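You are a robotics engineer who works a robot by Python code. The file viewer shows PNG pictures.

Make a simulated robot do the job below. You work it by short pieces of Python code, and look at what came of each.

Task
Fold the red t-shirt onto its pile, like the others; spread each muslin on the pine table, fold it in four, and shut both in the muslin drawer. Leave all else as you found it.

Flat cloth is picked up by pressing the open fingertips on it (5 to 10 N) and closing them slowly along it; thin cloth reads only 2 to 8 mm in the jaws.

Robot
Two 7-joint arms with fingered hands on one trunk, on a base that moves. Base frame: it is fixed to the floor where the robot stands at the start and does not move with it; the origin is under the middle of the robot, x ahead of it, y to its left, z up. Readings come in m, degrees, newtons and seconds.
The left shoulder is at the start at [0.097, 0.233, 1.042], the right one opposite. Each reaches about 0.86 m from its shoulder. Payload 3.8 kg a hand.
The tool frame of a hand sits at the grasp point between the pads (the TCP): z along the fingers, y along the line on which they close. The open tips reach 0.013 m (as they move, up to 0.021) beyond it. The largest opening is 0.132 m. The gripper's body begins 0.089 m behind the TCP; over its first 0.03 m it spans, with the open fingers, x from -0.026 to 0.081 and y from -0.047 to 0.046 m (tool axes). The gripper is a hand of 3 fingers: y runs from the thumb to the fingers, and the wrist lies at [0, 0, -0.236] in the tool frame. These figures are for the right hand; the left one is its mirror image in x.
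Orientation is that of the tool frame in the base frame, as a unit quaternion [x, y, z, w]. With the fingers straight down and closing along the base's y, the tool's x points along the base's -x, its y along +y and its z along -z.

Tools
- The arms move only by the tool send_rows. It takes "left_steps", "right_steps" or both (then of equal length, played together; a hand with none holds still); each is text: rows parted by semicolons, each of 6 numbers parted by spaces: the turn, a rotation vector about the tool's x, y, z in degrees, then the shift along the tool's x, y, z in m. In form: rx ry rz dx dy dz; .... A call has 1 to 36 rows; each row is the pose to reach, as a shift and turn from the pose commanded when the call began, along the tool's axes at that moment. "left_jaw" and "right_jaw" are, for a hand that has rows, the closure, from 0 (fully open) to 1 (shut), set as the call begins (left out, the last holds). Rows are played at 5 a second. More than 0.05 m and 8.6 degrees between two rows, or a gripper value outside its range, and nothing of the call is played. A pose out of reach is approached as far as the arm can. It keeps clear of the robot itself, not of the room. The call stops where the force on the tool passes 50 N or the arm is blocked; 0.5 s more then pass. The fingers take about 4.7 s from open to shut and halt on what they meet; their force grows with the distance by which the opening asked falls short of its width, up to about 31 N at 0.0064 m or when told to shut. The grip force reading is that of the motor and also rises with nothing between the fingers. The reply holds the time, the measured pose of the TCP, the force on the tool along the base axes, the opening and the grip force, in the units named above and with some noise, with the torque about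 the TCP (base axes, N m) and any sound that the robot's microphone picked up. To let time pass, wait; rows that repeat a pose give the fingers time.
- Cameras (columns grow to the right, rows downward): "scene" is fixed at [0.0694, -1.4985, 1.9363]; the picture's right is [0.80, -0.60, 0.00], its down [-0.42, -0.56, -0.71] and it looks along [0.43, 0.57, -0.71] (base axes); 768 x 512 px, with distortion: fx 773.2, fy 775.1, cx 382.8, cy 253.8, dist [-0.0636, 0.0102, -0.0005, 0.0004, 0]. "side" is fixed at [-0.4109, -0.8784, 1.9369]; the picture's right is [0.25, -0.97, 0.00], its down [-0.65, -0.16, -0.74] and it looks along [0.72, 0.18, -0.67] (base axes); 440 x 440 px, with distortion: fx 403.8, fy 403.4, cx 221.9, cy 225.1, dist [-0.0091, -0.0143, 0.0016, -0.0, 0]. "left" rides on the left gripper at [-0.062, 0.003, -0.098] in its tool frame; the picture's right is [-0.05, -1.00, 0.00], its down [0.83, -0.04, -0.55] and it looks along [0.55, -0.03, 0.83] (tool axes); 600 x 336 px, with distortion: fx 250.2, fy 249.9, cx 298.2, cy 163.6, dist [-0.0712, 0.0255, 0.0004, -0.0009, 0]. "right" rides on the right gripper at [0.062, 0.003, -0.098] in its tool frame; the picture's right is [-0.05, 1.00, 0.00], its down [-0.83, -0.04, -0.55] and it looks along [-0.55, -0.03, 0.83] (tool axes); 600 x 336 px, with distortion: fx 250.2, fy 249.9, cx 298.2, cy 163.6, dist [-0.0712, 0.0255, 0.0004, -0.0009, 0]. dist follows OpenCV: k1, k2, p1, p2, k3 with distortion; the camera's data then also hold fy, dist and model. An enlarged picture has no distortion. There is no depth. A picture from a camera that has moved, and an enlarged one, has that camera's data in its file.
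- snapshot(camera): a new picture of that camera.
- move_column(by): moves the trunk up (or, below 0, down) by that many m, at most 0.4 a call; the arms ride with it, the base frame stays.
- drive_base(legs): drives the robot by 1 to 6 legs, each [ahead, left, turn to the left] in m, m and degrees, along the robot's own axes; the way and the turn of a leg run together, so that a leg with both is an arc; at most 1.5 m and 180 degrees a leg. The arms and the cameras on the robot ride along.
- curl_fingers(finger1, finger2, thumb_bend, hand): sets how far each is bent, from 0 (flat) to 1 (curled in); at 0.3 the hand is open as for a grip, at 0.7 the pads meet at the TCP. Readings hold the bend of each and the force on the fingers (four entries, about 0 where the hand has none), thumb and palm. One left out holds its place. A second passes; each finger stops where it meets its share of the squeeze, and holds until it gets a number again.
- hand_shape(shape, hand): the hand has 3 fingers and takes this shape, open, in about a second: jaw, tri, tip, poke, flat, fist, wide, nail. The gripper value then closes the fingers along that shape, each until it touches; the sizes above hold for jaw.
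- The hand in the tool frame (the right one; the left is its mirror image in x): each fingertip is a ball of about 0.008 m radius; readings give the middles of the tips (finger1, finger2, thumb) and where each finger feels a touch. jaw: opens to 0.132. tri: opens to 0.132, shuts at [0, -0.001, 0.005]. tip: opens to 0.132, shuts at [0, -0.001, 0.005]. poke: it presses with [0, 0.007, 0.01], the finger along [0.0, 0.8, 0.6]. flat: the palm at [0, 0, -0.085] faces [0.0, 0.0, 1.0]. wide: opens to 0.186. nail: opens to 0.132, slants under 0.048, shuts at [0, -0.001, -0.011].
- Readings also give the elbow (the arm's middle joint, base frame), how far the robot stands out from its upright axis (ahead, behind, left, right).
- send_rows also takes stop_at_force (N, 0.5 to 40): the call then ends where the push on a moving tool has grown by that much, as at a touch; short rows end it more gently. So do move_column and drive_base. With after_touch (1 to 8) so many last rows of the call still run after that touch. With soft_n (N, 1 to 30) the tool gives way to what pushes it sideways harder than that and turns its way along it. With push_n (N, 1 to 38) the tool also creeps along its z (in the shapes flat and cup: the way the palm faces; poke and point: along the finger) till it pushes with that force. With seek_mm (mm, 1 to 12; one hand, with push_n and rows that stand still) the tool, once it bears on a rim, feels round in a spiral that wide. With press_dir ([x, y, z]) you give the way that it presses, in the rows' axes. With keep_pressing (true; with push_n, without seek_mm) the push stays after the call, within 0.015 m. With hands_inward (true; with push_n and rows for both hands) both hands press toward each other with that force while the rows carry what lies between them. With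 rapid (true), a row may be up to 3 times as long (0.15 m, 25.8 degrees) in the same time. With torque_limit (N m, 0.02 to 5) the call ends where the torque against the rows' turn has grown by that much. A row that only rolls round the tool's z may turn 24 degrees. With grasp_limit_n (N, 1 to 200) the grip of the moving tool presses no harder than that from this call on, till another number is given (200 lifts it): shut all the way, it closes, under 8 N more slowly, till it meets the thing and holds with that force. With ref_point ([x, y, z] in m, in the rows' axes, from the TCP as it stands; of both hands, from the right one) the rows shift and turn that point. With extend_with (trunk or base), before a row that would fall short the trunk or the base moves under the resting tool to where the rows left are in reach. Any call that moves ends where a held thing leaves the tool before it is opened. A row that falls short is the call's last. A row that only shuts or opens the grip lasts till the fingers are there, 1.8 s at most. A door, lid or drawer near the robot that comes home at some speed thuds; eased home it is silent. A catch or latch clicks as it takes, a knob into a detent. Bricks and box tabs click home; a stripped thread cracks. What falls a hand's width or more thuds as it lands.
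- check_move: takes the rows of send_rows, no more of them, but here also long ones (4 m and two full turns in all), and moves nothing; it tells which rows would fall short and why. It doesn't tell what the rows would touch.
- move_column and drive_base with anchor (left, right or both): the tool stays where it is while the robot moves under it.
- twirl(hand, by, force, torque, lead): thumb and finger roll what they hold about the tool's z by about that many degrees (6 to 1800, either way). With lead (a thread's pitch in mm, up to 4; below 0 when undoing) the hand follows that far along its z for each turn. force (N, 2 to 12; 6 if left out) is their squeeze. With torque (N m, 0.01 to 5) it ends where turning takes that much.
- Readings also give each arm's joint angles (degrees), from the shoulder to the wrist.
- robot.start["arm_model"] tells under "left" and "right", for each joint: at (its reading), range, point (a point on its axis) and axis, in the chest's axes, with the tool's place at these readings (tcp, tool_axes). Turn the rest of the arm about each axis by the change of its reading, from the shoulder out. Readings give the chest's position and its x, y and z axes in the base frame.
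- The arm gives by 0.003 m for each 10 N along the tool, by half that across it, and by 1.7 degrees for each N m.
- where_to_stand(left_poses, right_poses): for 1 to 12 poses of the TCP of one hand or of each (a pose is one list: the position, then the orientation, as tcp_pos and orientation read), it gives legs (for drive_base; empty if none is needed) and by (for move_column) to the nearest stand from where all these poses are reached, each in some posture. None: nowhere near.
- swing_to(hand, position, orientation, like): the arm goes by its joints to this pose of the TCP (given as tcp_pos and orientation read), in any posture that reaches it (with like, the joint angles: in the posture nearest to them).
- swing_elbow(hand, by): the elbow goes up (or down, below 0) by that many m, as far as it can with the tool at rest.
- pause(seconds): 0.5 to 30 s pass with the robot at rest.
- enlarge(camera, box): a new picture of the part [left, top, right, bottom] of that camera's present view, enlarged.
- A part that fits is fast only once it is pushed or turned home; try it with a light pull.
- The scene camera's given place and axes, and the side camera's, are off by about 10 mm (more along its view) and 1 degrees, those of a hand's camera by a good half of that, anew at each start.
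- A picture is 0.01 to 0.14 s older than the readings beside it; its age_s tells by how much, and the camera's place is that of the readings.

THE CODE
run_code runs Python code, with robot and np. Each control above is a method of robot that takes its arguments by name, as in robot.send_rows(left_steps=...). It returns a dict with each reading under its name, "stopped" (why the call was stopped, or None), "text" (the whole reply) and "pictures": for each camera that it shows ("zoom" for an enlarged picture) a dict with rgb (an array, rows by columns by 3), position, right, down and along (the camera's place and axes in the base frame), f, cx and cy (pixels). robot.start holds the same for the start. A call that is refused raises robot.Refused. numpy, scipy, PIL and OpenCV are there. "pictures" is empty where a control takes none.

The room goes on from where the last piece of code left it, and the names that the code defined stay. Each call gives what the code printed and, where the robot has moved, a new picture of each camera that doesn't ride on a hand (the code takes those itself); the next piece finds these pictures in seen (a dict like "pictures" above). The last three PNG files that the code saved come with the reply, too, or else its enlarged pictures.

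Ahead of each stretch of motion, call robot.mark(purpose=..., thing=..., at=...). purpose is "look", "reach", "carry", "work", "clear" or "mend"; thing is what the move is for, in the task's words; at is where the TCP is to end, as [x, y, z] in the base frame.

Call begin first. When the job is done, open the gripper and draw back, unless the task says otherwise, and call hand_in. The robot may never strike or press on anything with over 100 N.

Request:
begin()

```text
The code runs in /workdir/runs/start0.
t: 0.0
left_tcp_pos: [0.5341, 0.0404, 0.9497]
left_orientation: [-0.003, 1.0, 0.002, -0.002]
left_wrist_force: [0.0, 0.0, 0.0]
left_wrist_torque: [0.0, 0.0, 0.0]
left_finger_gap: 0.132
left_grasp_force: 0.1
left_shape: jaw
left_bend: [0.3, 0.3, 0.3]
left_finger forces: [0.0, 0.0, 0.0, 0.0, 0.0, 0.0]
left_fingertips: [[-0.0118, 0.0739, 0.0052], [0.0127, 0.0737, 0.0048], [-0.0002, -0.0756, 0.004]]
left_joint angles: [132.3, 46.9, -75.4, 84.2, -74.1, 98.2, -21.6]
left_elbow: [0.3988, 0.3011, 1.1369]
right_tcp_pos: [0.3564, -0.2557, 0.9988]
right_orientation: [-0.003, 1.0, -0.003, -0.002]
right_wrist_force: [0.0, 0.0, 0.0]
right_wrist_torque: [0.0, 0.0, 0.0]
right_finger_gap: 0.132
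right_grasp_force: 0.1
right_shape: jaw
right_bend: [0.3, 0.3, 0.3]
right_finger forces: [0.0, 0.0, 0.0, 0.0, 0.0, 0.0]
right_fingertips: [[0.0121, 0.0745, 0.0042], [-0.0123, 0.074, 0.005], [-0.0006, -0.0755, 0.0035]]
right_joint angles: [147.2, 97.0, -82.1, 128.4, 124.4, -100.5, -24.8]
right_elbow: [0.215, -0.5079, 1.1659]
trunk travel left (down, up): [-0.332, 0.149]
robot x, y, heading: [0.0004, 0.0003, -0.1]
stands out: [0.62, 0.28, 0.36, 0.58]
chest position: [0.0497, -0.0001, 1.0321]
chest axes: [[0.8623, 0.0, -0.5064], [0.0, 1.0, 0.0], [0.5064, 0.0, 0.8623]]
at 0 s; pictures: scene, side
```

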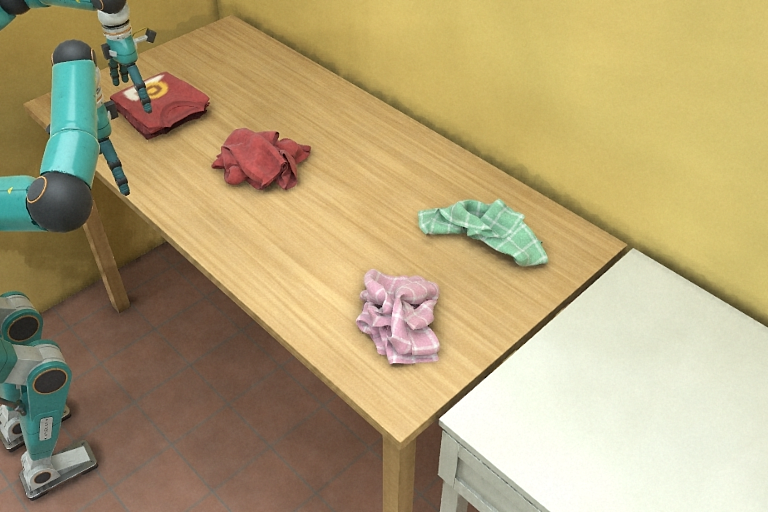

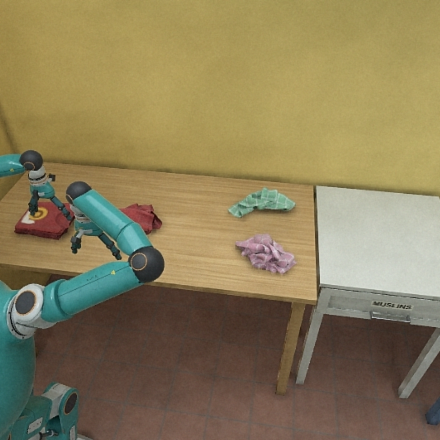

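```python
from PIL import Image
import cv2
print(robot.start.keys())
for k,v in robot.start['pictures'].items(): print(k,{a:(b if a!='rgb' else b.shape) for a,b in v.items()})
def save(p,name,scale=1):
    im=Image.fromarray(p['rgb'] if isinstance(p,dict) else p)
    if scale!=1: im=im.resize((int(im.width*scale),int(im.height*scale)),Image.LANCZOS)
    im.save(name)
a=robot.enlarge(camera='scene',box=[90,50,230,150]);save(a['pictures']['zoom'],'a.png')
print(a['text'])
b=robot.enlarge(camera='scene',box=[190,105,330,205]);save(b['pictures']['zoom'],'b.png')
c=robot.enlarge(camera='scene',box=[330,180,580,380]);save(c['pictures']['zoom'],'c.png')
print(robot.start['arm_model'])
```

```text
dict_keys(['stopped', 'text', 't', 'left_tcp_pos', 'left_orientation', 'left_wrist_force', 'left_wrist_torque', 'left_finger_gap', 'left_grasp_force', 'left_shape', 'left_bend', 'left_finger forces', 'left_fingertips', 'left_joint angles', 'left_elbow', 'right_tcp_pos', 'right_orientation', 'right_wrist_force', 'right_wrist_torque', 'right_finger_gap', 'right_grasp_force', 'right_shape', 'right_bend', 'right_finger forces', 'right_fingertips', 'right_joint angles', 'right_elbow', 'trunk travel left (down, up)', 'robot x, y, heading', 'stands out', 'chest position', 'chest axes', 'pictures', 'arm_model'])
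scene {'position': array([ 0.0694, -1.4985,  1.9363]), 'right': array([ 0.7995, -0.6006,  0.    ]), 'down': array([-0.4239, -0.5643, -0.7084]), 'along': array([ 0.4255,  0.5664, -0.7058]), 'f': 773.2, 'cx': 382.8, 'cy': 253.8, 'fy': 775.1, 'dist': array([-0.0636,  0.0102, -0.0005,  0.0004,  0.    ]), 'model': 'radial', 'age_s': 0.076, 'rgb': (512, 768, 3)}
right {'position': array([ 0.2943, -0.2533,  1.0969]), 'right': array([ 0.0453,  0.999 , -0.0054]), 'down': array([ 0.8333, -0.0349,  0.5517]), 'along': array([ 0.5509, -0.0295, -0.8341]), 'f': 250.2, 'cx': 298.2, 'cy': 163.6, 'fy': 249.9, 'dist': array([-0.0712,  0.0255,  0.0004, -0.0009,  0.    ]), 'model': 'radial', 'age_s': 0.088, 'rgb': (336, 600, 3)}
left {'position': array([0.5961, 0.0436, 1.047 ]), 'right': array([ 0.0595, -0.9983, -0.0029]), 'down': array([-0.8283, -0.0509,  0.5581]), 'along': array([-0.5572, -0.0308, -0.8299]), 'f': 250.2, 'cx': 298.2, 'cy': 163.6, 'fy': 249.9, 'dist': array([-0.0712,  0.0255,  0.0004, -0.0009,  0.    ]), 'model': 'radial', 'age_s': 0.093, 'rgb': (336, 600, 3)}
side {'position': array([-0.4109, -0.8784,  1.9369]), 'right': array([ 0.2463, -0.9692,  0.    ]), 'down': array([-0.6466, -0.1643, -0.7449]), 'along': array([ 0.722 ,  0.1835, -0.6672]), 'f': 403.8, 'cx': 221.9, 'cy': 225.1, 'fy': 403.4, 'dist': array([-0.0091, -0.0143,  0.0016, -0.    ,  0.    ]), 'model': 'radial', 'age_s': 0.101, 'rgb': (440, 440, 3)}
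5.01 times; it has an f, cx and cy of its own
{'left': {'at': [132.26, 46.85, -75.38, 84.21, -74.11, 98.22, -21.62], 'range': [[-66.0, 170.0], [-23.0, 147.0], [-147.0, 147.0], [2.0, 144.0], [-164.0, 164.0], [-115.0, 115.0], [-172.0, 172.0]], 'point': [[0.02, 0.1739, 0.0], [0.0351, 0.2328, 0.0326], [0.0973, 0.2619, 0.1007], [0.2479, 0.3014, 0.2668], [0.2899, 0.2256, 0.3161], [0.3402, 0.0397, 0.3783], [0.3679, 0.0399, 0.3308]], 'axis': [[0.0, -0.9553, -0.2955], [-0.6726, -0.2187, 0.707], [-0.643, -0.3001, -0.7046], [0.7432, -0.0227, -0.6687], [-0.2486, 0.9185, -0.3075], [0.8009, 0.3735, 0.4681], [-0.5037, -0.0027, 0.8639]], 'slides': [False, False, False, False, False, False, False], 'tcp': [0.4593, 0.0403, 0.1741], 'tool_axes': [[-0.8639, -0.0055, -0.5037], [-0.0061, 1.0, -0.0005], [0.5037, 0.0027, -0.8639]]}, 'right': {'at': [147.18, 97.03, -82.08, 128.45, 124.37, -100.54, -24.83], 'range': [[-66.0, 170.0], [-23.0, 147.0], [-147.0, 147.0], [2.0, 144.0], [-164.0, 164.0], [-115.0, 115.0], [-172.0, 172.0]], 'point': [[0.02, -0.1739, 0.0], [0.0311, -0.2318, 0.0359], [0.0403, -0.3185, 0.0777], [0.0741, -0.5081, 0.199], [0.109, -0.4357, 0.258], [0.1624, -0.2546, 0.3308], [0.19, -0.2549, 0.2833]], 'axis': [[0.0, -0.9553, 0.2955], [0.8404, -0.1602, -0.5178], [0.0956, -0.8966, 0.4325], [-0.9059, 0.1017, 0.4111], [0.2637, 0.8951, 0.3596], [0.785, -0.4158, 0.4593], [0.5029, -0.0053, -0.8643]], 'slides': [False, False, False, False, False, False, False], 'tcp': [0.2812, -0.2558, 0.1265], 'tool_axes': [[-0.8643, -0.0045, -0.5029], [-0.0013, 1.0, -0.0068], [0.5029, -0.0053, -0.8643]]}}
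at 0 s; pictures: a.png, b.png, c.png
```

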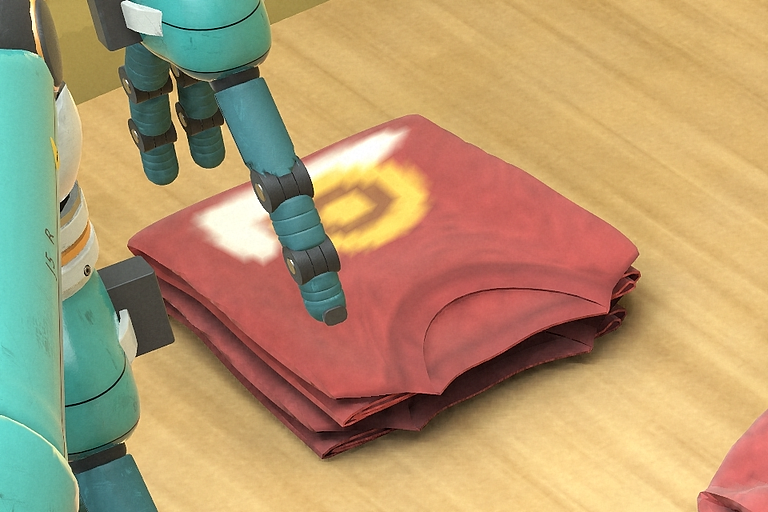

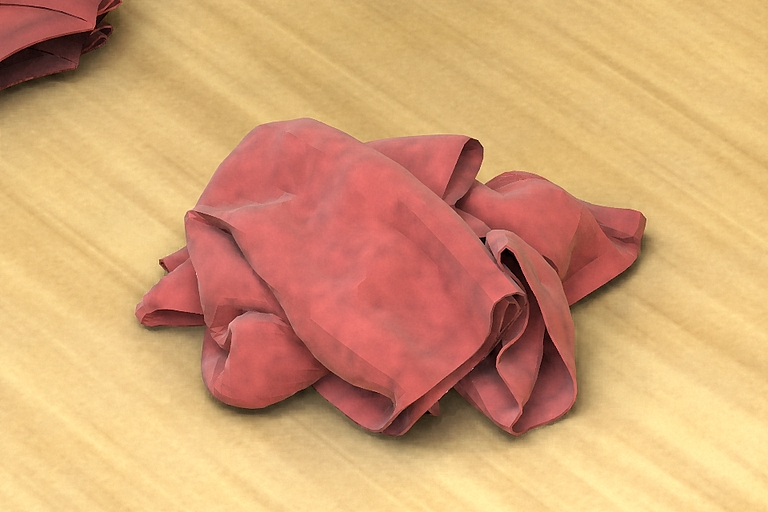

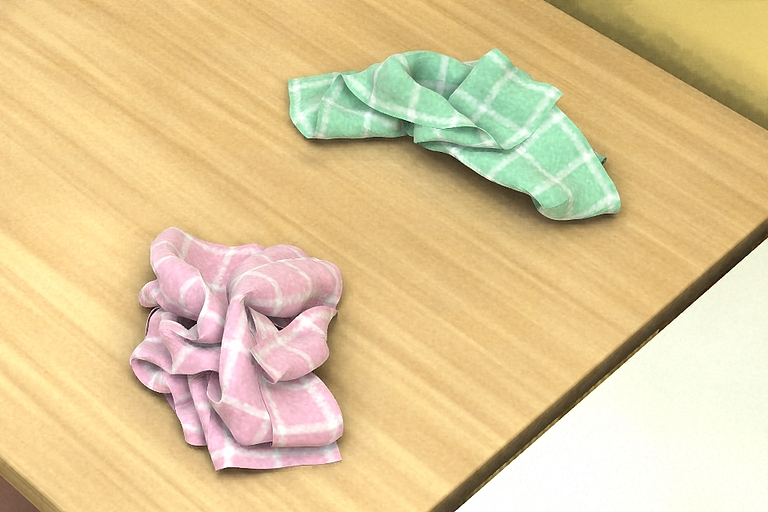

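```python
a=robot.enlarge(camera='side',box=[300,250,440,390]);save(a['pictures']['zoom'],'a.png')
l=robot.snapshot(camera='left')['pictures']['left'];r=robot.snapshot(camera='right')['pictures']['right']
save(np.vstack([l['rgb'],r['rgb']]),'b.png',1.5)
c=robot.enlarge(camera='side',box=[0,140,180,300]);save(c['pictures']['zoom'],'c.png')
print(c['pictures']['zoom'].keys())
```

```text
dict_keys(['position', 'right', 'down', 'along', 'f', 'cx', 'cy', 'age_s', 'rgb'])
at 0 s; pictures: a.png, b.png, c.png
```

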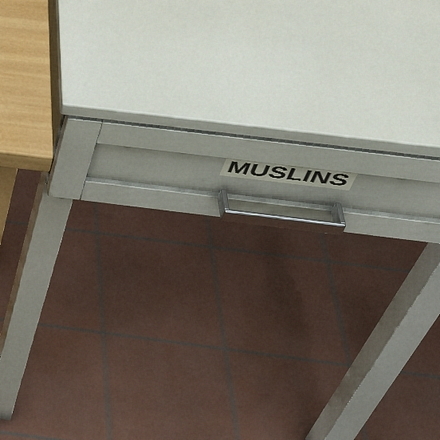

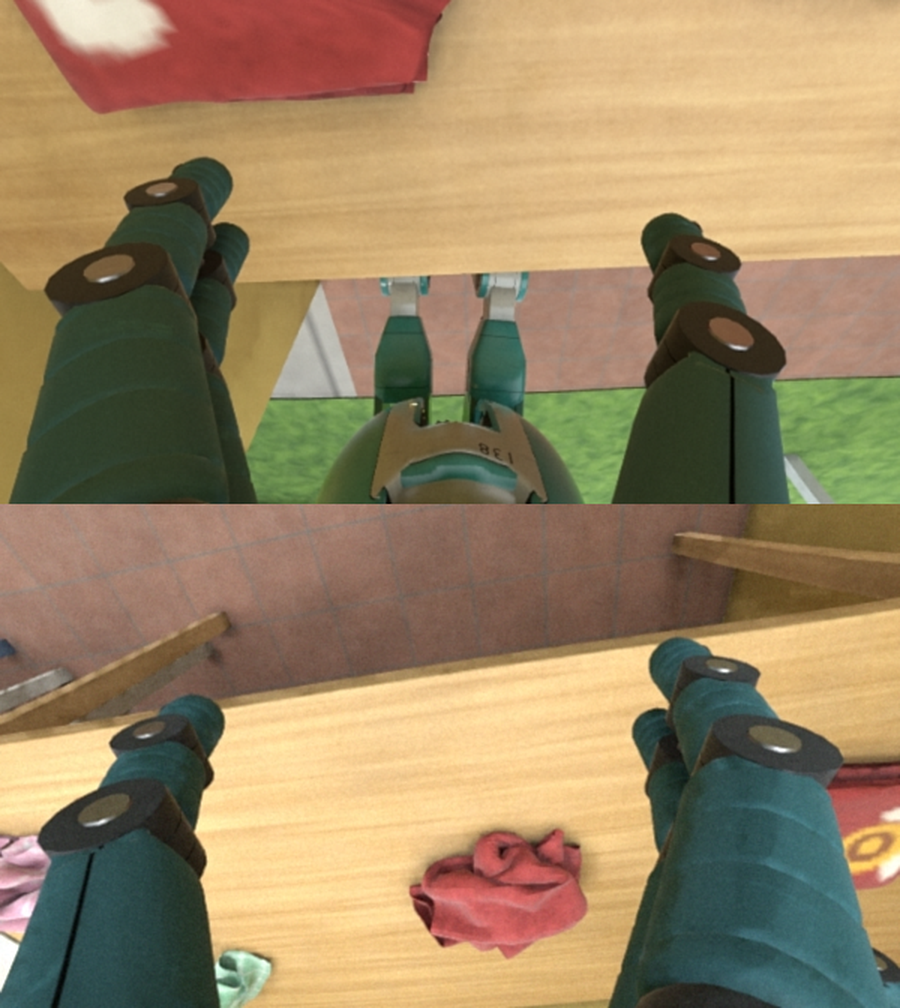

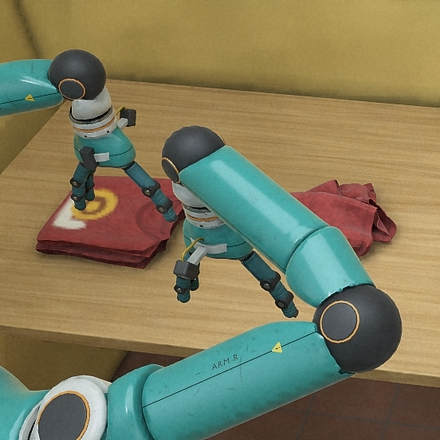

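```python
from scipy.spatial.transform import Rotation as Rot
def ray(p,u,v):
    K=np.array([[p['f'],0,p['cx']],[0,p.get('fy',p['f']),p['cy']],[0,0,1]])
    d=np.array(p.get('dist',np.zeros(5)),float)
    x,y=cv2.undistortPoints(np.array([[[u,v]]],float),K,d)[0,0]
    r=x*np.array(p['right'])+y*np.array(p['down'])+np.array(p['along'])
    return np.array(p['position']),r/np.linalg.norm(r)
def onz(p,u,v,z):
    o,r=ray(p,u,v);return o+r*(z-o[2])/r[2]
def tri(*obs):
    A=np.zeros((3,3));b=np.zeros(3);rs=[]
    for p,u,v in obs:
        o,r=ray(p,u,v);M=np.eye(3)-np.outer(r,r);A+=M;b+=M@o;rs.append((o,M))
    X=np.linalg.solve(A,b)
    return X,[round(float(np.linalg.norm(M@(X-o))),4) for o,M in rs]
def proj(p,X):
    X=np.atleast_2d(np.array(X,float))-p['position']
    c=np.stack([X@p['right'],X@p['down'],X@p['along']],1)
    x=c[:,0]/c[:,2];y=c[:,1]/c[:,2]
    k1,k2,p1,p2,k3=p.get('dist',np.zeros(5))
    r2=x*x+y*y;f=1+k1*r2+k2*r2*r2
    xd=x*f+2*p1*x*y+p2*(r2+2*x*x);yd=y*f+p1*(r2+2*y*y)+2*p2*x*y
    return np.stack([p['f']*xd+p['cx'],p.get('fy',p['f'])*yd+p['cy']],1)
np.set_printoptions(precision=4,suppress=True)
S=robot.start['pictures']['scene'];D=robot.start['pictures']['side']
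def zoom(cam,box): return robot.enlarge(camera=cam,box=[int(x) for x in box])['pictures']['zoom']
z1=zoom('scene',[360,390,510,490]);z2=zoom('scene',[560,200,710,300]);z3=zoom('side',[275,265,355,345]);z4=zoom('side',[275,145,355,225])
save(np.vstack([z1['rgb'],z2['rgb']]),'a.png');save(np.hstack([z3['rgb'],z4['rgb']]),'b.png')
print(tri((S,400,443),(D,317,301)),tri((S,627,245),(D,314,184)))
```

```text
(array([ 0.4926, -0.9806,  0.8331]), [0.0029, 0.0029]) (array([ 1.1133, -0.9159,  0.8707]), [0.001, 0.001])
at 0 s; pictures: a.png, b.png
```

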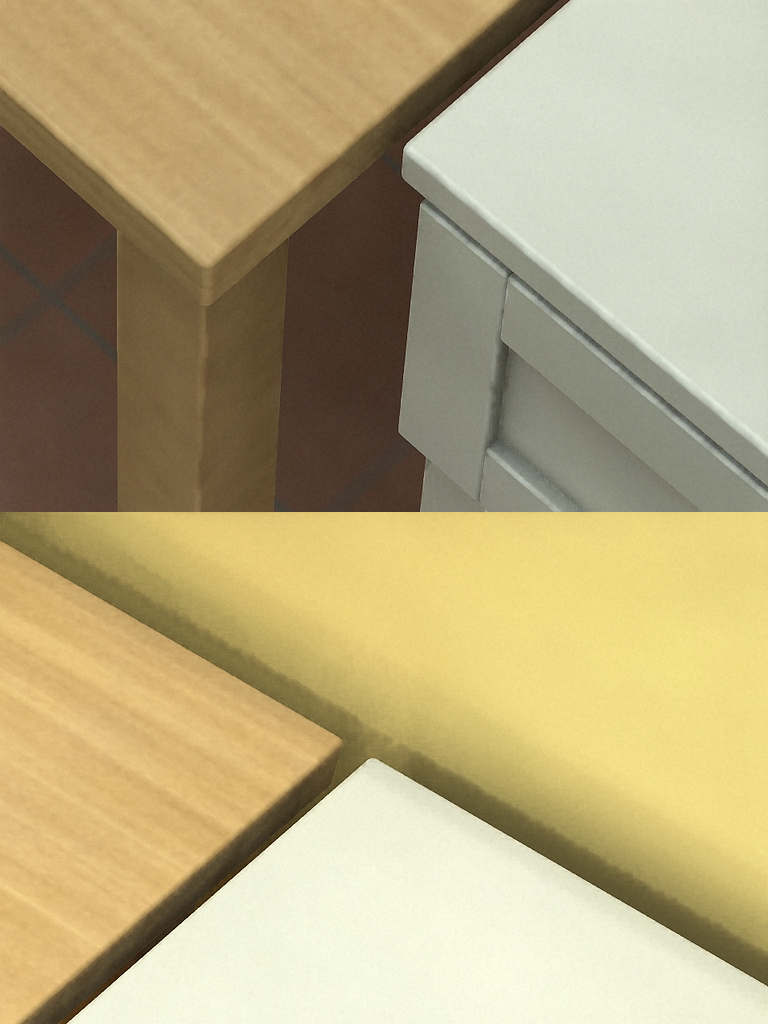

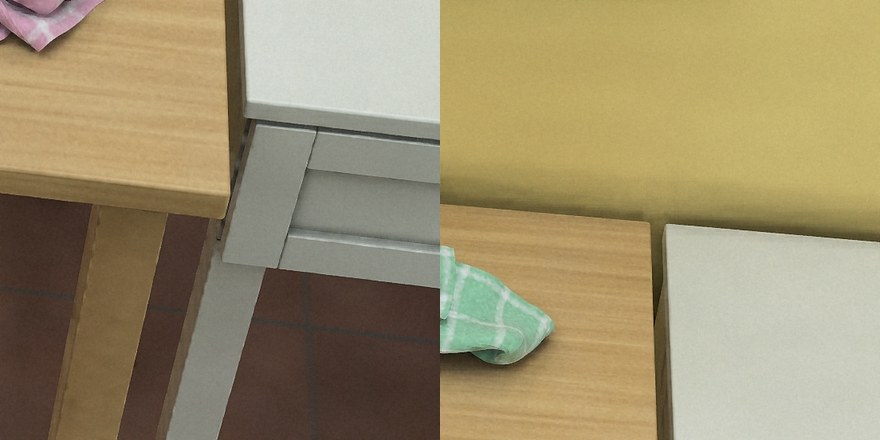

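```python
st=robot.start
def tips(st,h):
    R=Rot.from_quat(st[h+'_orientation']);return np.array(st[h+'_tcp_pos'])+R.apply(st[h+'_fingertips'])
def draw(p,pts,col=(255,255,0),r=3,img=None):
    im=p['rgb'].copy() if img is None else img
    for i,(u,v) in enumerate(proj(p,pts)):
        if abs(u)<5000 and abs(v)<5000:
            cv2.circle(im,(int(round(u)),int(round(v))),r,col,1);cv2.putText(im,str(i),(int(u)+4,int(v)-4),0,0.4,col,1)
    return im
T=np.vstack([tips(st,'left'),tips(st,'right')]);print(T)
z5=zoom('scene',[70,50,220,150]);z6=zoom('scene',[60,110,210,210]);z7=zoom('side',[15,175,135,295])
save(np.vstack([draw(z5,T),draw(z6,T)]),'a.png');save(draw(z7,T),'b.png',2)
z8=zoom('scene',[0,0,270,180]);save(z8,'c.png')
```

```text
[[ 0.5454  0.1144  0.9447]
 [ 0.5209  0.114   0.9452]
 [ 0.5347 -0.0352  0.9454]
 [ 0.3438 -0.1813  0.9942]
 [ 0.3682 -0.1817  0.9933]
 [ 0.3574 -0.3312  0.9957]]
at 0 s; pictures: a.png, b.png, c.png
```

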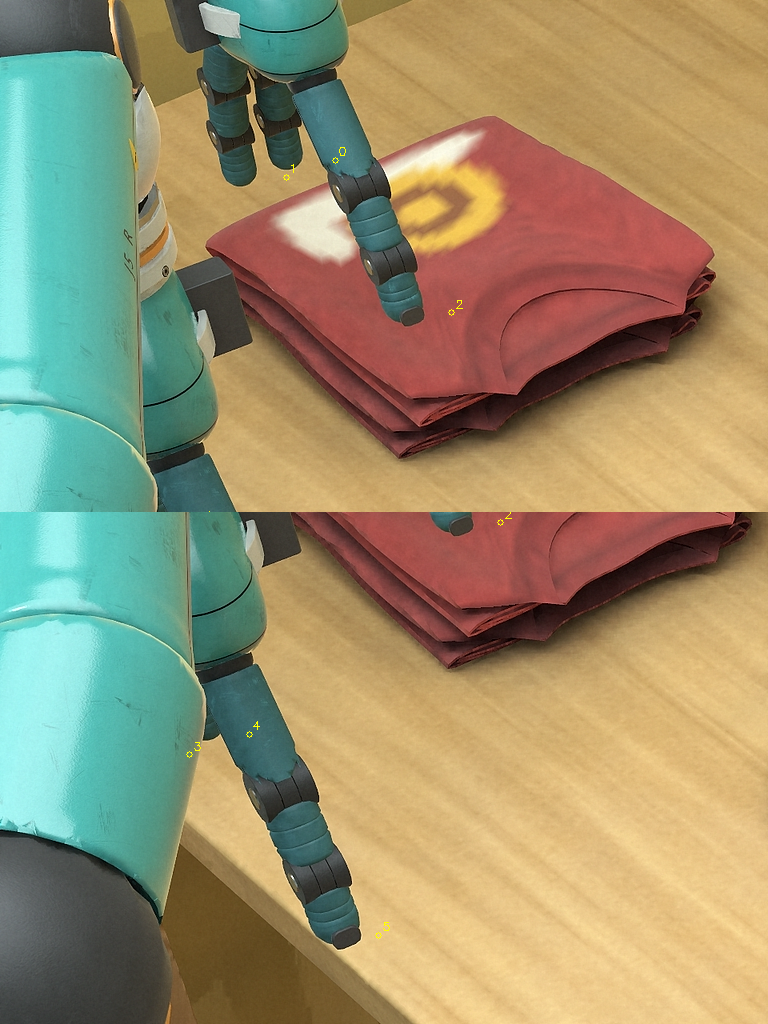

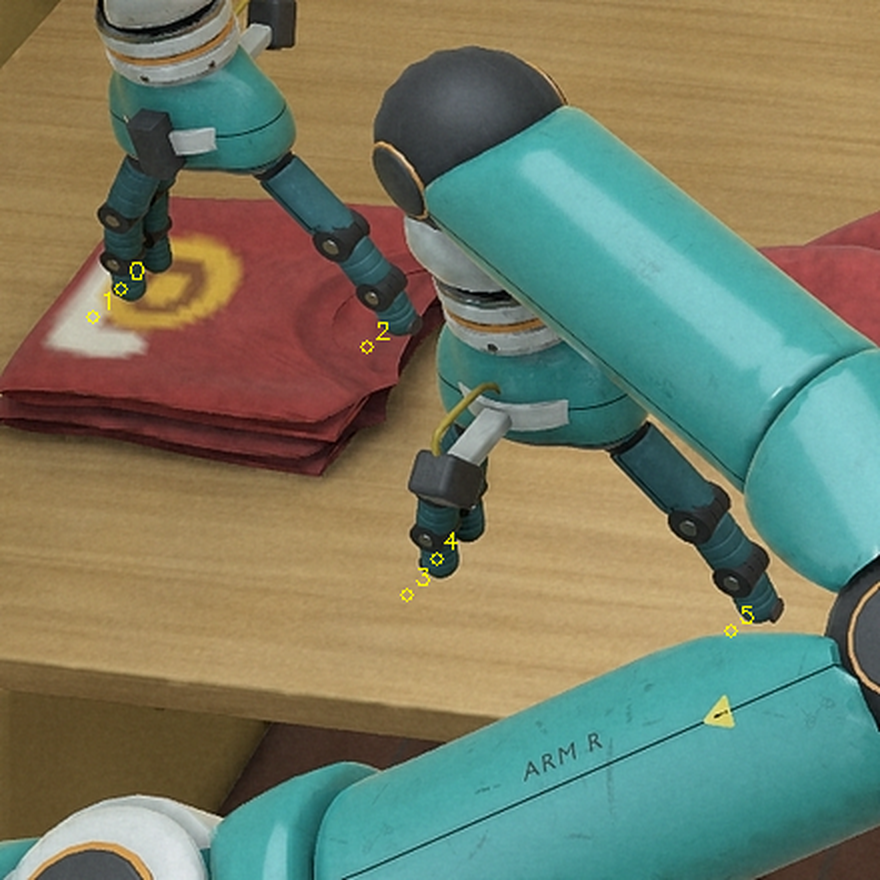

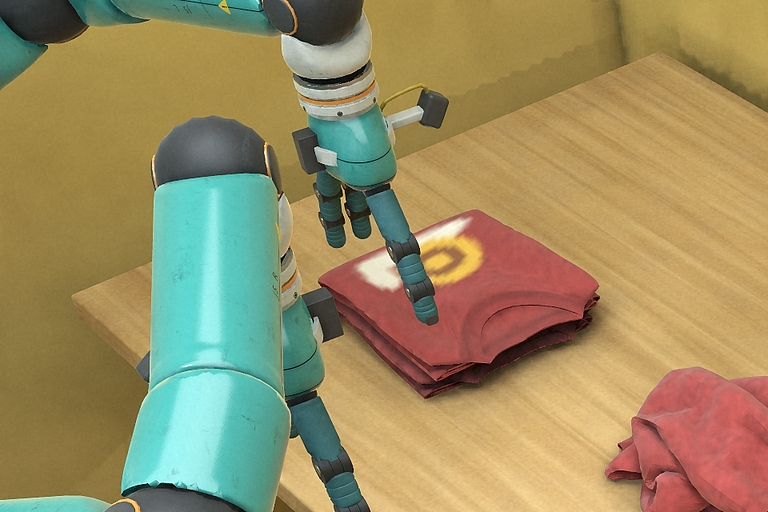

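```python
from scipy.optimize import least_squares
CAL={'scene':np.zeros(6),'side':np.zeros(6)}
def adj(p,c):
    q=dict(p);R=Rot.from_rotvec(c[:3])
    for k in('right','down','along'): q[k]=R.apply(p[k])
    q['position']=np.array(p['position'])+c[3:];return q
# obs: (cam, pic, u,v, pointname, sigma px)
OBS=[('scene',z5,286,154,T[0],6),('scene',z5,240,170,T[1],6),('scene',z5,404,307,T[2],6),('scene',z6,338,418,T[5],8),
('side',z7,78,128.5,T[0],3),('side',z7,64,142.5,T[1],3),('side',z7,201,159,T[2],3),('side',z7,219,280,T[3],4),('side',z7,235,263.5,T[4],4),('side',z7,379,302,T[5],4),
('scene',z1,207,266,'NR',3),('scene',z2,343,228,'FR',3),('side',z3,229,193,'NR',2),('side',z4,211,222,'FR',2),('scene',z8,70,295,'NL',2),('scene',z8,661,53,'FL',2),
('scene',z1,404,149,'WN',3),('side',z3,246,104,'WN',2),('scene',z2,373,246,'WF',3),('side',z4,226,224,'WF',2),
('scene',z5,402,459,'P1',3),('side',z7,161,237.5,'P1',2),('scene',z5,514,395,'P2',3),('side',z7,198,191,'P2',2)]
EDGE=[(l,320/1.5,281/1.5),(l,880/1.5,257/1.5),(r,330/1.5,(691-504)/1.5),(r,600/1.5,(650-504)/1.5),(r,880/1.5,(610-504)/1.5),(r,30/1.5,(739-504)/1.5)]
def model(x):
    cx,cy,th,W,L,H,Hw=x[12:19]
    ex=np.array([np.cos(th),np.sin(th),0]);ey=np.array([-np.sin(th),np.cos(th),0]);o=np.array([cx,cy,H])
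    P={'NR':o,'FR':o+W*ex,'NL':o+L*ey,'FL':o+W*ex+L*ey,'WN':np.array([x[19],x[20],Hw]),'WF':np.array([x[21],x[22],Hw]),'P1':x[23:26],'P2':x[26:29]}
    return P,o,ex,ey
def res(x):
    P,o,ex,ey=model(x);C={'scene':x[:6],'side':x[6:12]};R=[]
    for cam,p,u,v,n,s in OBS:
        X=P[n] if isinstance(n,str) else n
        R+=list((proj(adj(p,C[cam]),X)[0]-[u,v])/s)
    for p,u,v in EDGE: R.append((onz(p,u,v,o[2])-o)@ex/0.006)
    for c in C.values(): R+=list(c[:3]/np.radians(0.8))+list(c[3:]/0.012)
    return np.array(R)
x0=np.r_[np.zeros(12),0.49,-0.98,0,0.65,1.4,0.83,0.83,0.56,-1.0,1.1,-1.0,0.6,0,0.85,0.6,0,0.85]
f=least_squares(res,x0);print(f.x,f.cost);print(f.fun.round(1));print(model(f.x)[0]);print(np.sqrt(np.diag(np.linalg.inv(f.jac.T@f.jac))))
CAL['scene']=f.x[:6];CAL['side']=f.x[6:12]
```

```text
[ 0.0025  0.0006 -0.0169 -0.0107 -0.0084 -0.0066  0.0011  0.005   0.0106
 -0.0067 -0.0028 -0.0007  0.5057 -0.9759  0.1102  0.6818  1.4051  0.796
  0.7919  0.5885 -0.98    1.1886 -0.9141  0.5428  0.0593  0.801   0.5981
  0.0388  0.8262] 14.403410527730374
[ 0.5 -0.1  0.   0.   0.7 -0.7  0.5 -1.2  0.1  0.   0.2  0.1 -0.3 -0.2
  0.1  0.1 -0.2 -0.3  0.3 -0.6 -0.2  0.3 -0.2 -0.3  0.3  1.1 -0.2 -0.3
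  0.1  1.1 -0.6 -0.6 -0.2  0.4 -0.1 -0.7  0.1  0.1 -0.1  0.   0.  -0.
  0.   0.1  0.  -0.1  0.   0.2  0.3  0.6 -1.8 -2.1 -2.4 -1.6  0.2  0.
 -1.2 -0.9 -0.7 -0.6  0.1  0.4  0.8 -0.6 -0.2 -0.1]
{'NR': array([ 0.5057, -0.9759,  0.796 ]), 'FR': array([ 1.1834, -0.901 ,  0.796 ]), 'NL': array([0.3512, 0.4206, 0.796 ]), 'FL': array([1.0289, 0.4956, 0.796 ]), 'WN': array([ 0.5885, -0.98  ,  0.7919]), 'WF': array([ 1.1886, -0.9141,  0.7919]), 'P1': array([0.5428, 0.0593, 0.801 ]), 'P2': array([0.5981, 0.0388, 0.8262])}
[0.0025 0.0033 0.0035 0.0062 0.007  0.0063 0.0036 0.0039 0.0037 0.0055
 0.0061 0.0078 0.0037 0.0044 0.0038 0.0043 0.0083 0.0033 0.0043 0.0042
 0.0045 0.0071 0.0051 0.0032 0.0056 0.005  0.0034 0.0055 0.0048]
at 0 s; pictures: none, as the robot has not moved
```

```python
H=0.796
TH=0.1102
O=np.array([0.5057,-0.9759,0]);EX=np.array([np.cos(TH),np.sin(TH),0]);EY=np.array([-np.sin(TH),np.cos(TH),0]);EZ=np.array([0,0,1.])
def W(a,b,h=0): return O+a*EX+b*EY+(H+h)*EZ   # table coords -> base
def TC(X):
    X=np.array(X);return np.array([(X-O)@EX,(X-O)@EY,X[2]-H])
def Z(cam,box): return adj(zoom(cam,box),CAL[cam])
def snap(cam):
    p=robot.snapshot(camera=cam)['pictures'][cam]
    return adj(p,CAL[cam]) if cam in CAL else p
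def boxfor(cam,a0,a1,b0,b1,h0=0,h1=0.03):
    p=adj(robot.start['pictures'][cam],CAL[cam])
    uv=proj(p,[W(a,b,h) for a in(a0,a1) for b in(b0,b1) for h in (h0,h1)])
    Hh,Ww=p['rgb'].shape[:2]
    return [max(0,uv[:,0].min()),max(0,uv[:,1].min()),min(Ww,uv[:,0].max()+1),min(Hh,uv[:,1].max()+1)]
def rect(p,a0,a1,b0,b1,h=0,ppm=1500,grid=0.05):
    # top view: up = +a (away from robot), left = +b
    nr=int((a1-a0)*ppm);nc=int((b1-b0)*ppm)
    A,B=np.meshgrid(a1-np.arange(nr)/ppm,b1-np.arange(nc)/ppm,indexing='ij')
    X=O+A[...,None]*EX+B[...,None]*EY+(H+h)*EZ
    uv=proj(p,X.reshape(-1,3)).reshape(nr,nc,2).astype(np.float32)
    dep=((X-p['position'])@p['along'])
    uv[dep<0.02]=-100
    im=cv2.remap(p['rgb'],uv[...,0],uv[...,1],cv2.INTER_CUBIC)
    if grid:
        ov=im.copy()
        for a in np.arange(np.ceil(a0/grid),a1/grid)*grid:
            y=int((a1-a)*ppm);cv2.line(ov,(0,y),(nc,y),(0,0,255),1)
        for b in np.arange(np.ceil(b0/grid),b1/grid)*grid:
            x=int((b1-b)*ppm);cv2.line(ov,(x,0),(x,nr),(0,0,255),1)
        im=cv2.addWeighted(ov,0.25,im,0.75,0)
        for a in np.arange(np.ceil(a0/grid),a1/grid)*grid: cv2.putText(im,'%.2f'%a,(2,int((a1-a)*ppm)-2),0,0.4,(0,0,160),1)
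        for b in np.arange(np.ceil(b0/grid),b1/grid)*grid: cv2.putText(im,'%.2f'%b,(int((b1-b)*ppm)+2,nr-4),0,0.4,(0,0,160),1)
    return im
def top(cam,a0,a1,b0,b1,h=0,ppm=1500,grid=0.05):
    return rect(Z(cam,boxfor(cam,a0,a1,b0,b1)),a0,a1,b0,b1,h,ppm,grid)
save(rect(snap('scene'),-0.05,0.75,-0.1,1.45,0,800,0.1),'a.png')
save(top('scene',0.05,0.45,0.6,1.35,0.03),'b.png')
save(top('side',0.05,0.45,0.6,1.35,0.03),'c.png')
print(TC([0,0,0]))
```

```text
[-0.3953  1.0256 -0.796 ]
at 0 s; pictures: a.png, b.png, c.png
```

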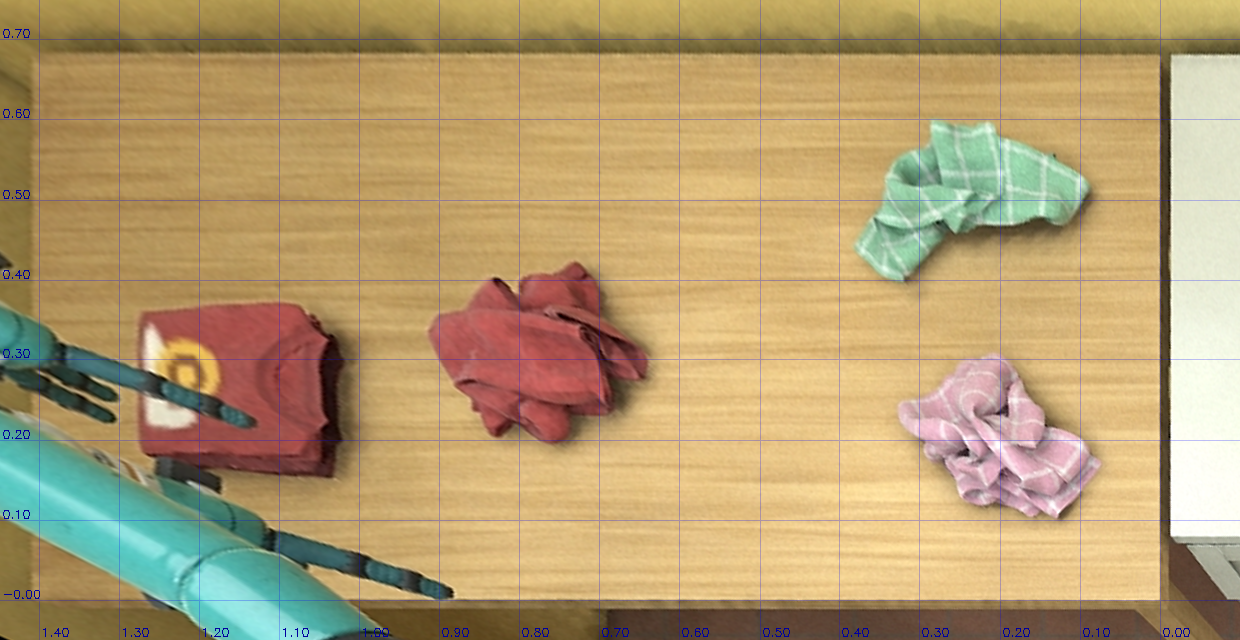

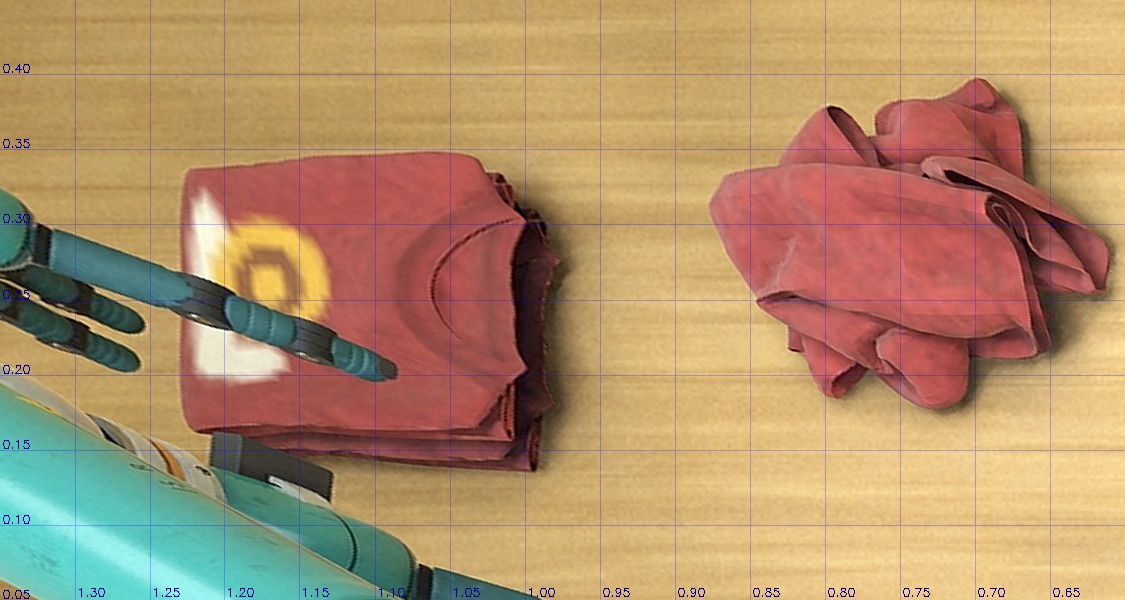

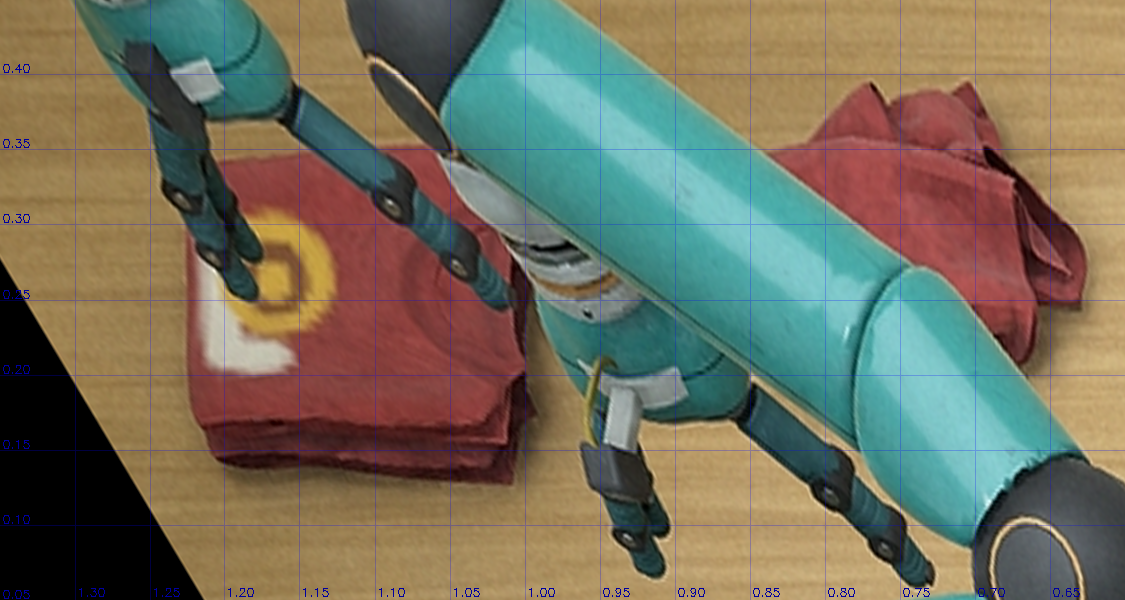

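```python
def enh(im,g=1.0):
    lab=cv2.cvtColor(im,cv2.COLOR_RGB2LAB);lab[...,0]=cv2.createCLAHE(2.5,(4,4)).apply(lab[...,0]);return cv2.cvtColor(lab,cv2.COLOR_LAB2RGB)
p=Z('scene',[205,120,320,197]);save(enh(p['rgb']),'a.png',1.7)
p2=zoom('right',[262,205,402,310]);save(enh(p2['rgb'][::-1,::-1].copy()),'b.png',2)
p3=Z('scene',[135,70,215,145]);save(enh(p3['rgb']),'c.png',1.7)
```

```text
at 0 s; pictures: a.png, b.png, c.png
```

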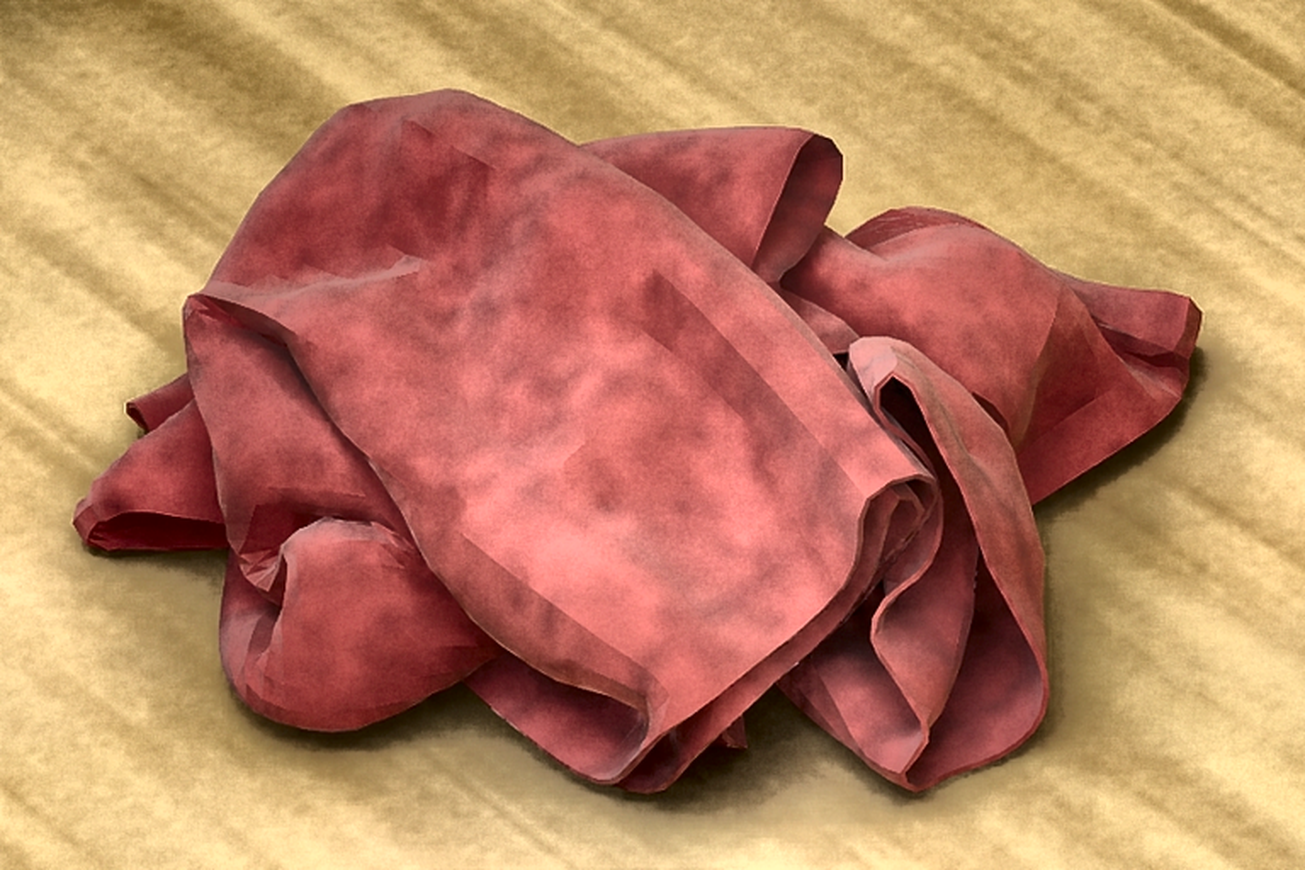

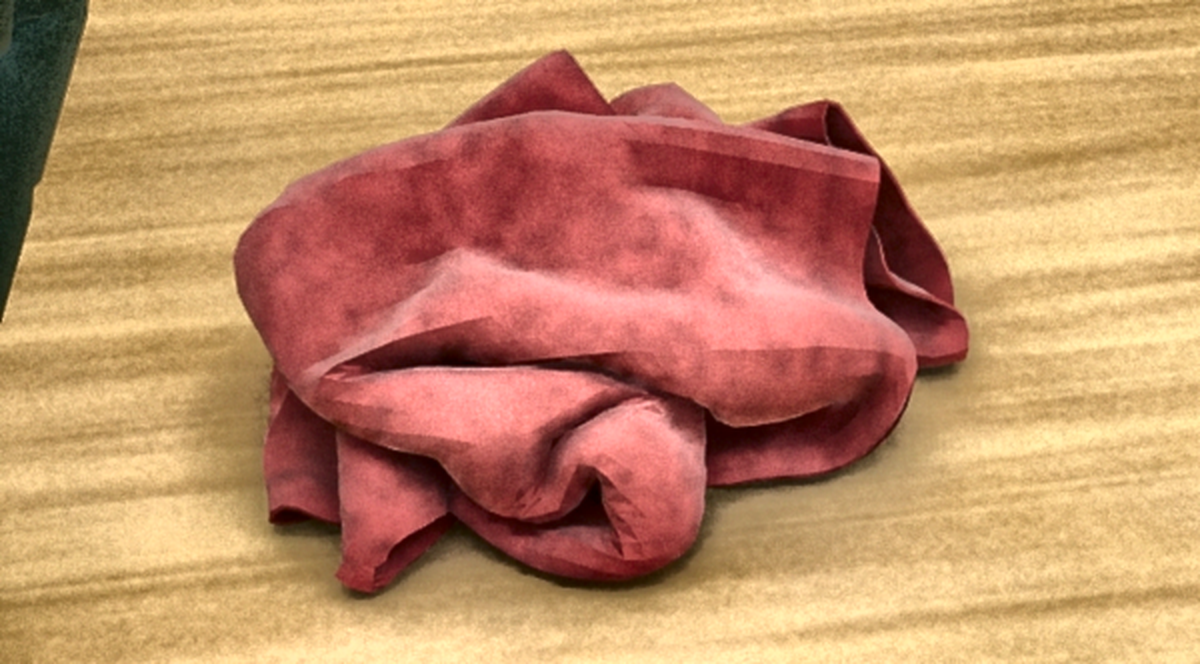

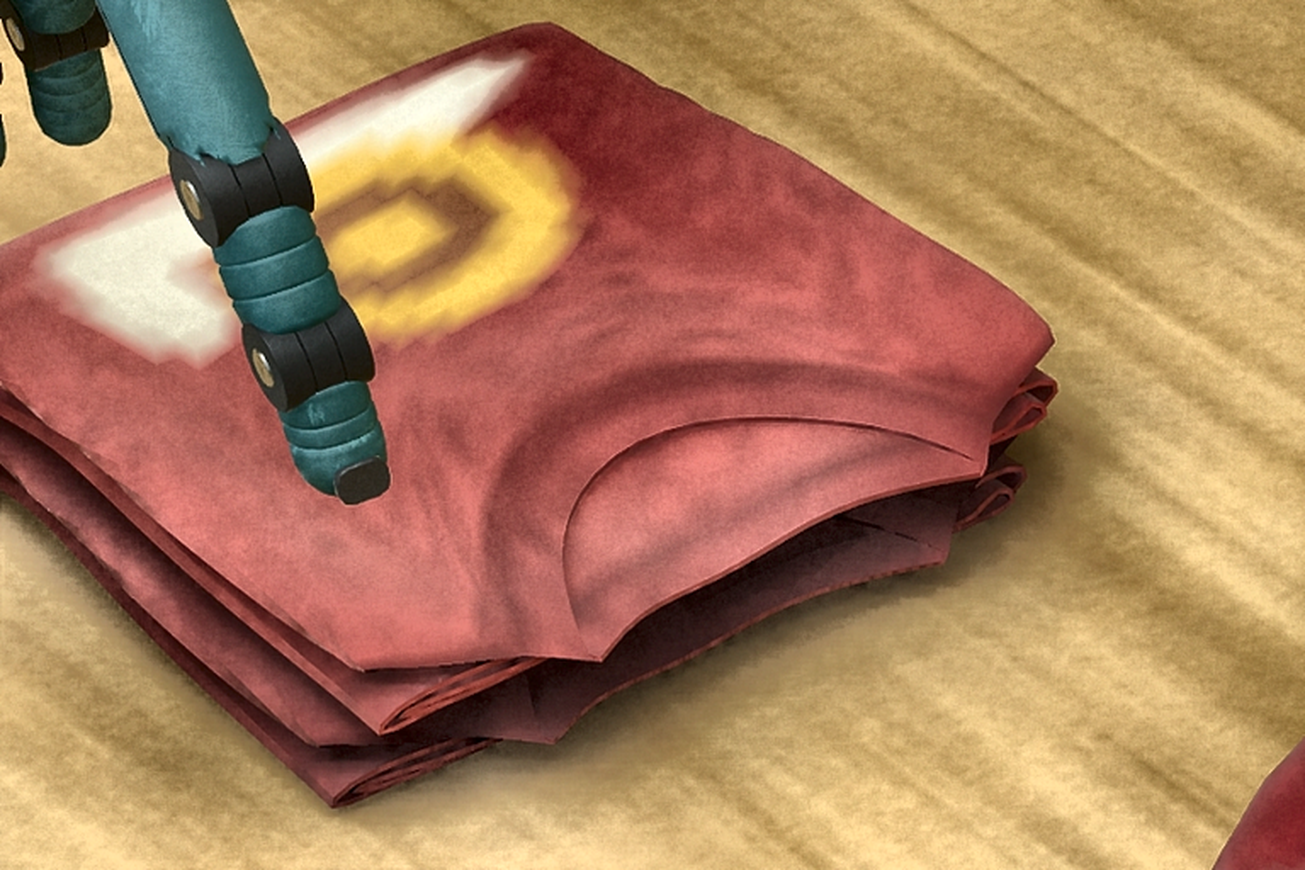

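```python
Sx=adj(S,CAL['scene']);Dx=adj(D,CAL['side'])
def ony(p,u,v,y):
    o,rr=ray(p,u,v);return o+rr*(y-o[1])/rr[1]
for v in (150,200,240,260,290): print(v,[ony(Sx,0,v,y) for y in(-0.1,0,0.1)])
print('knee',ony(Sx,50,380,-0.17),ony(Sx,70,372,-0.1))
for uv in[(35,345),(35,380),(30,410),(10,285)]: print(uv,[ony(Dx,*uv,y) for y in(-0.15,-0.1,0)])
for n,(u,v),(u2,v2) in[('c1',(620,785),(905,410)),('c2',(910,790),(965,358)),('topfold',(660,735),(915,360)),('ridge',(900,480),(878,160)),('loop',(880,375),(828,103)),('tipn',(80,525),(345,580))]:
    hh,ww=p2['rgb'].shape[:2]
    X,e=tri((p,u/1.7,v/1.7),(p2,ww-1-u2/2,hh-1-v2/2));print(n,TC(X),e,TC(onz(p,u/1.7,v/1.7,H+0.005)))
AM=robot.start['arm_model']
def fk(h,q,full=False):
    m=AM[h];R=np.eye(3);t=np.zeros(3);pts=[]
    for i in range(7):
        ax=np.array(m['axis'][i]);pt=np.array(m['point'][i])
        pts.append(R@pt+t)
        Ri=Rot.from_rotvec(ax/np.linalg.norm(ax)*np.radians(q[i]-m['at'][i])).as_matrix()
        t=t+R@(pt-Ri@pt);R=R@Ri
    P=R@np.array(m['tcp'])+t;Rt=R@np.array(m['tool_axes']).T
    return (P,Rt,pts) if full else (P,Rt)
Cp=np.array(st['chest position']);Cr=np.array(st['chest axes']).T
for h in('left','right'):
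    P,Rt,pts=fk(h,st[h+'_joint angles'],True);print(Cp+Cr@P,Rot.from_matrix(Cr@Rt).as_quat(),[Cp+Cr@x for x in pts])
save(Z('side',[0,240,200,440]),'a.png',1.5)
```

```text
150 [array([ 0.2017, -0.1   ,  1.0265]), array([0.2118, 0.    , 0.9624]), array([0.222 , 0.1   , 0.8982])]
200 [array([ 0.1638, -0.1   ,  0.918 ]), array([0.1713, 0.    , 0.8461]), array([0.1788, 0.1   , 0.7742])]
240 [array([ 0.1311, -0.1   ,  0.8249]), array([0.1362, 0.    , 0.7464]), array([0.1414, 0.1   , 0.6679])]
260 [array([ 0.1138, -0.1   ,  0.7761]), array([0.1177, 0.    , 0.6941]), array([0.1216, 0.1   , 0.6121])]
290 [array([ 0.0867, -0.1   ,  0.6997]), array([0.0886, 0.    , 0.6123]), array([0.0906, 0.1   , 0.5249])]
knee [ 0.092  -0.17    0.4408] [ 0.1444 -0.1     0.3548]
(35, 345) [array([ 0.0837, -0.15  ,  0.8327]), array([ 0.118 , -0.1   ,  0.7572]), array([0.1866, 0.    , 0.6063])]
(35, 380) [array([ 0.0243, -0.15  ,  0.7227]), array([ 0.0545, -0.1   ,  0.6397]), array([0.115 , 0.    , 0.4737])]
(30, 410) [array([-0.0418, -0.15  ,  0.6515]), array([-0.0161, -0.1   ,  0.5636]), array([0.0354, 0.    , 0.3879])]
(10, 285) [array([ 0.1076, -0.15  ,  1.0925]), array([ 0.1435, -0.1   ,  1.0348]), array([0.2153, 0.    , 0.9194])]
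c1 [0.2168 0.6593 0.0243] [0.0021, 0.0021] [0.2317 0.6813 0.005 ]
c2 [0.2647 0.6314 0.0074] [0.0054, 0.0054] [0.2724 0.6392 0.005 ]
topfold [0.2252 0.6555 0.0343] [0.0022, 0.0022] [0.2471 0.6881 0.005 ]
ridge [0.2895 0.6566 0.0584] [0.0049, 0.0049] [0.3345 0.719  0.005 ]
loop [0.2975 0.6705 0.0722] [0.0052, 0.0052] [0.3542 0.75   0.005 ]
tipn [0.1978 0.8215 0.0043] [0.0051, 0.0051] [0.2028 0.8266 0.005 ]
[0.5342 0.0404 0.95  ] [-0.0034  1.      0.0011 -0.0012] [array([0.0669, 0.1738, 1.022 ]), array([0.0965, 0.2327, 1.0424]), array([0.1846, 0.2619, 1.0697]), array([0.3984, 0.3015, 1.1369]), array([0.4597, 0.2258, 1.1582]), array([0.5347, 0.0399, 1.1864]), array([0.5346, 0.0401, 1.1314])]
[ 0.3564 -0.2556  0.9989] [-0.0019  1.     -0.0021 -0.0021] [array([ 0.0669, -0.174 ,  1.022 ]), array([ 0.0947, -0.2319,  1.0473]), array([ 0.1238, -0.3186,  1.0787]), array([ 0.2145, -0.5081,  1.1663]), array([ 0.2745, -0.4357,  1.1995]), array([ 0.3574, -0.2547,  1.2352]), array([ 0.3572, -0.2549,  1.1803])]
at 0 s; pictures: a.png
```

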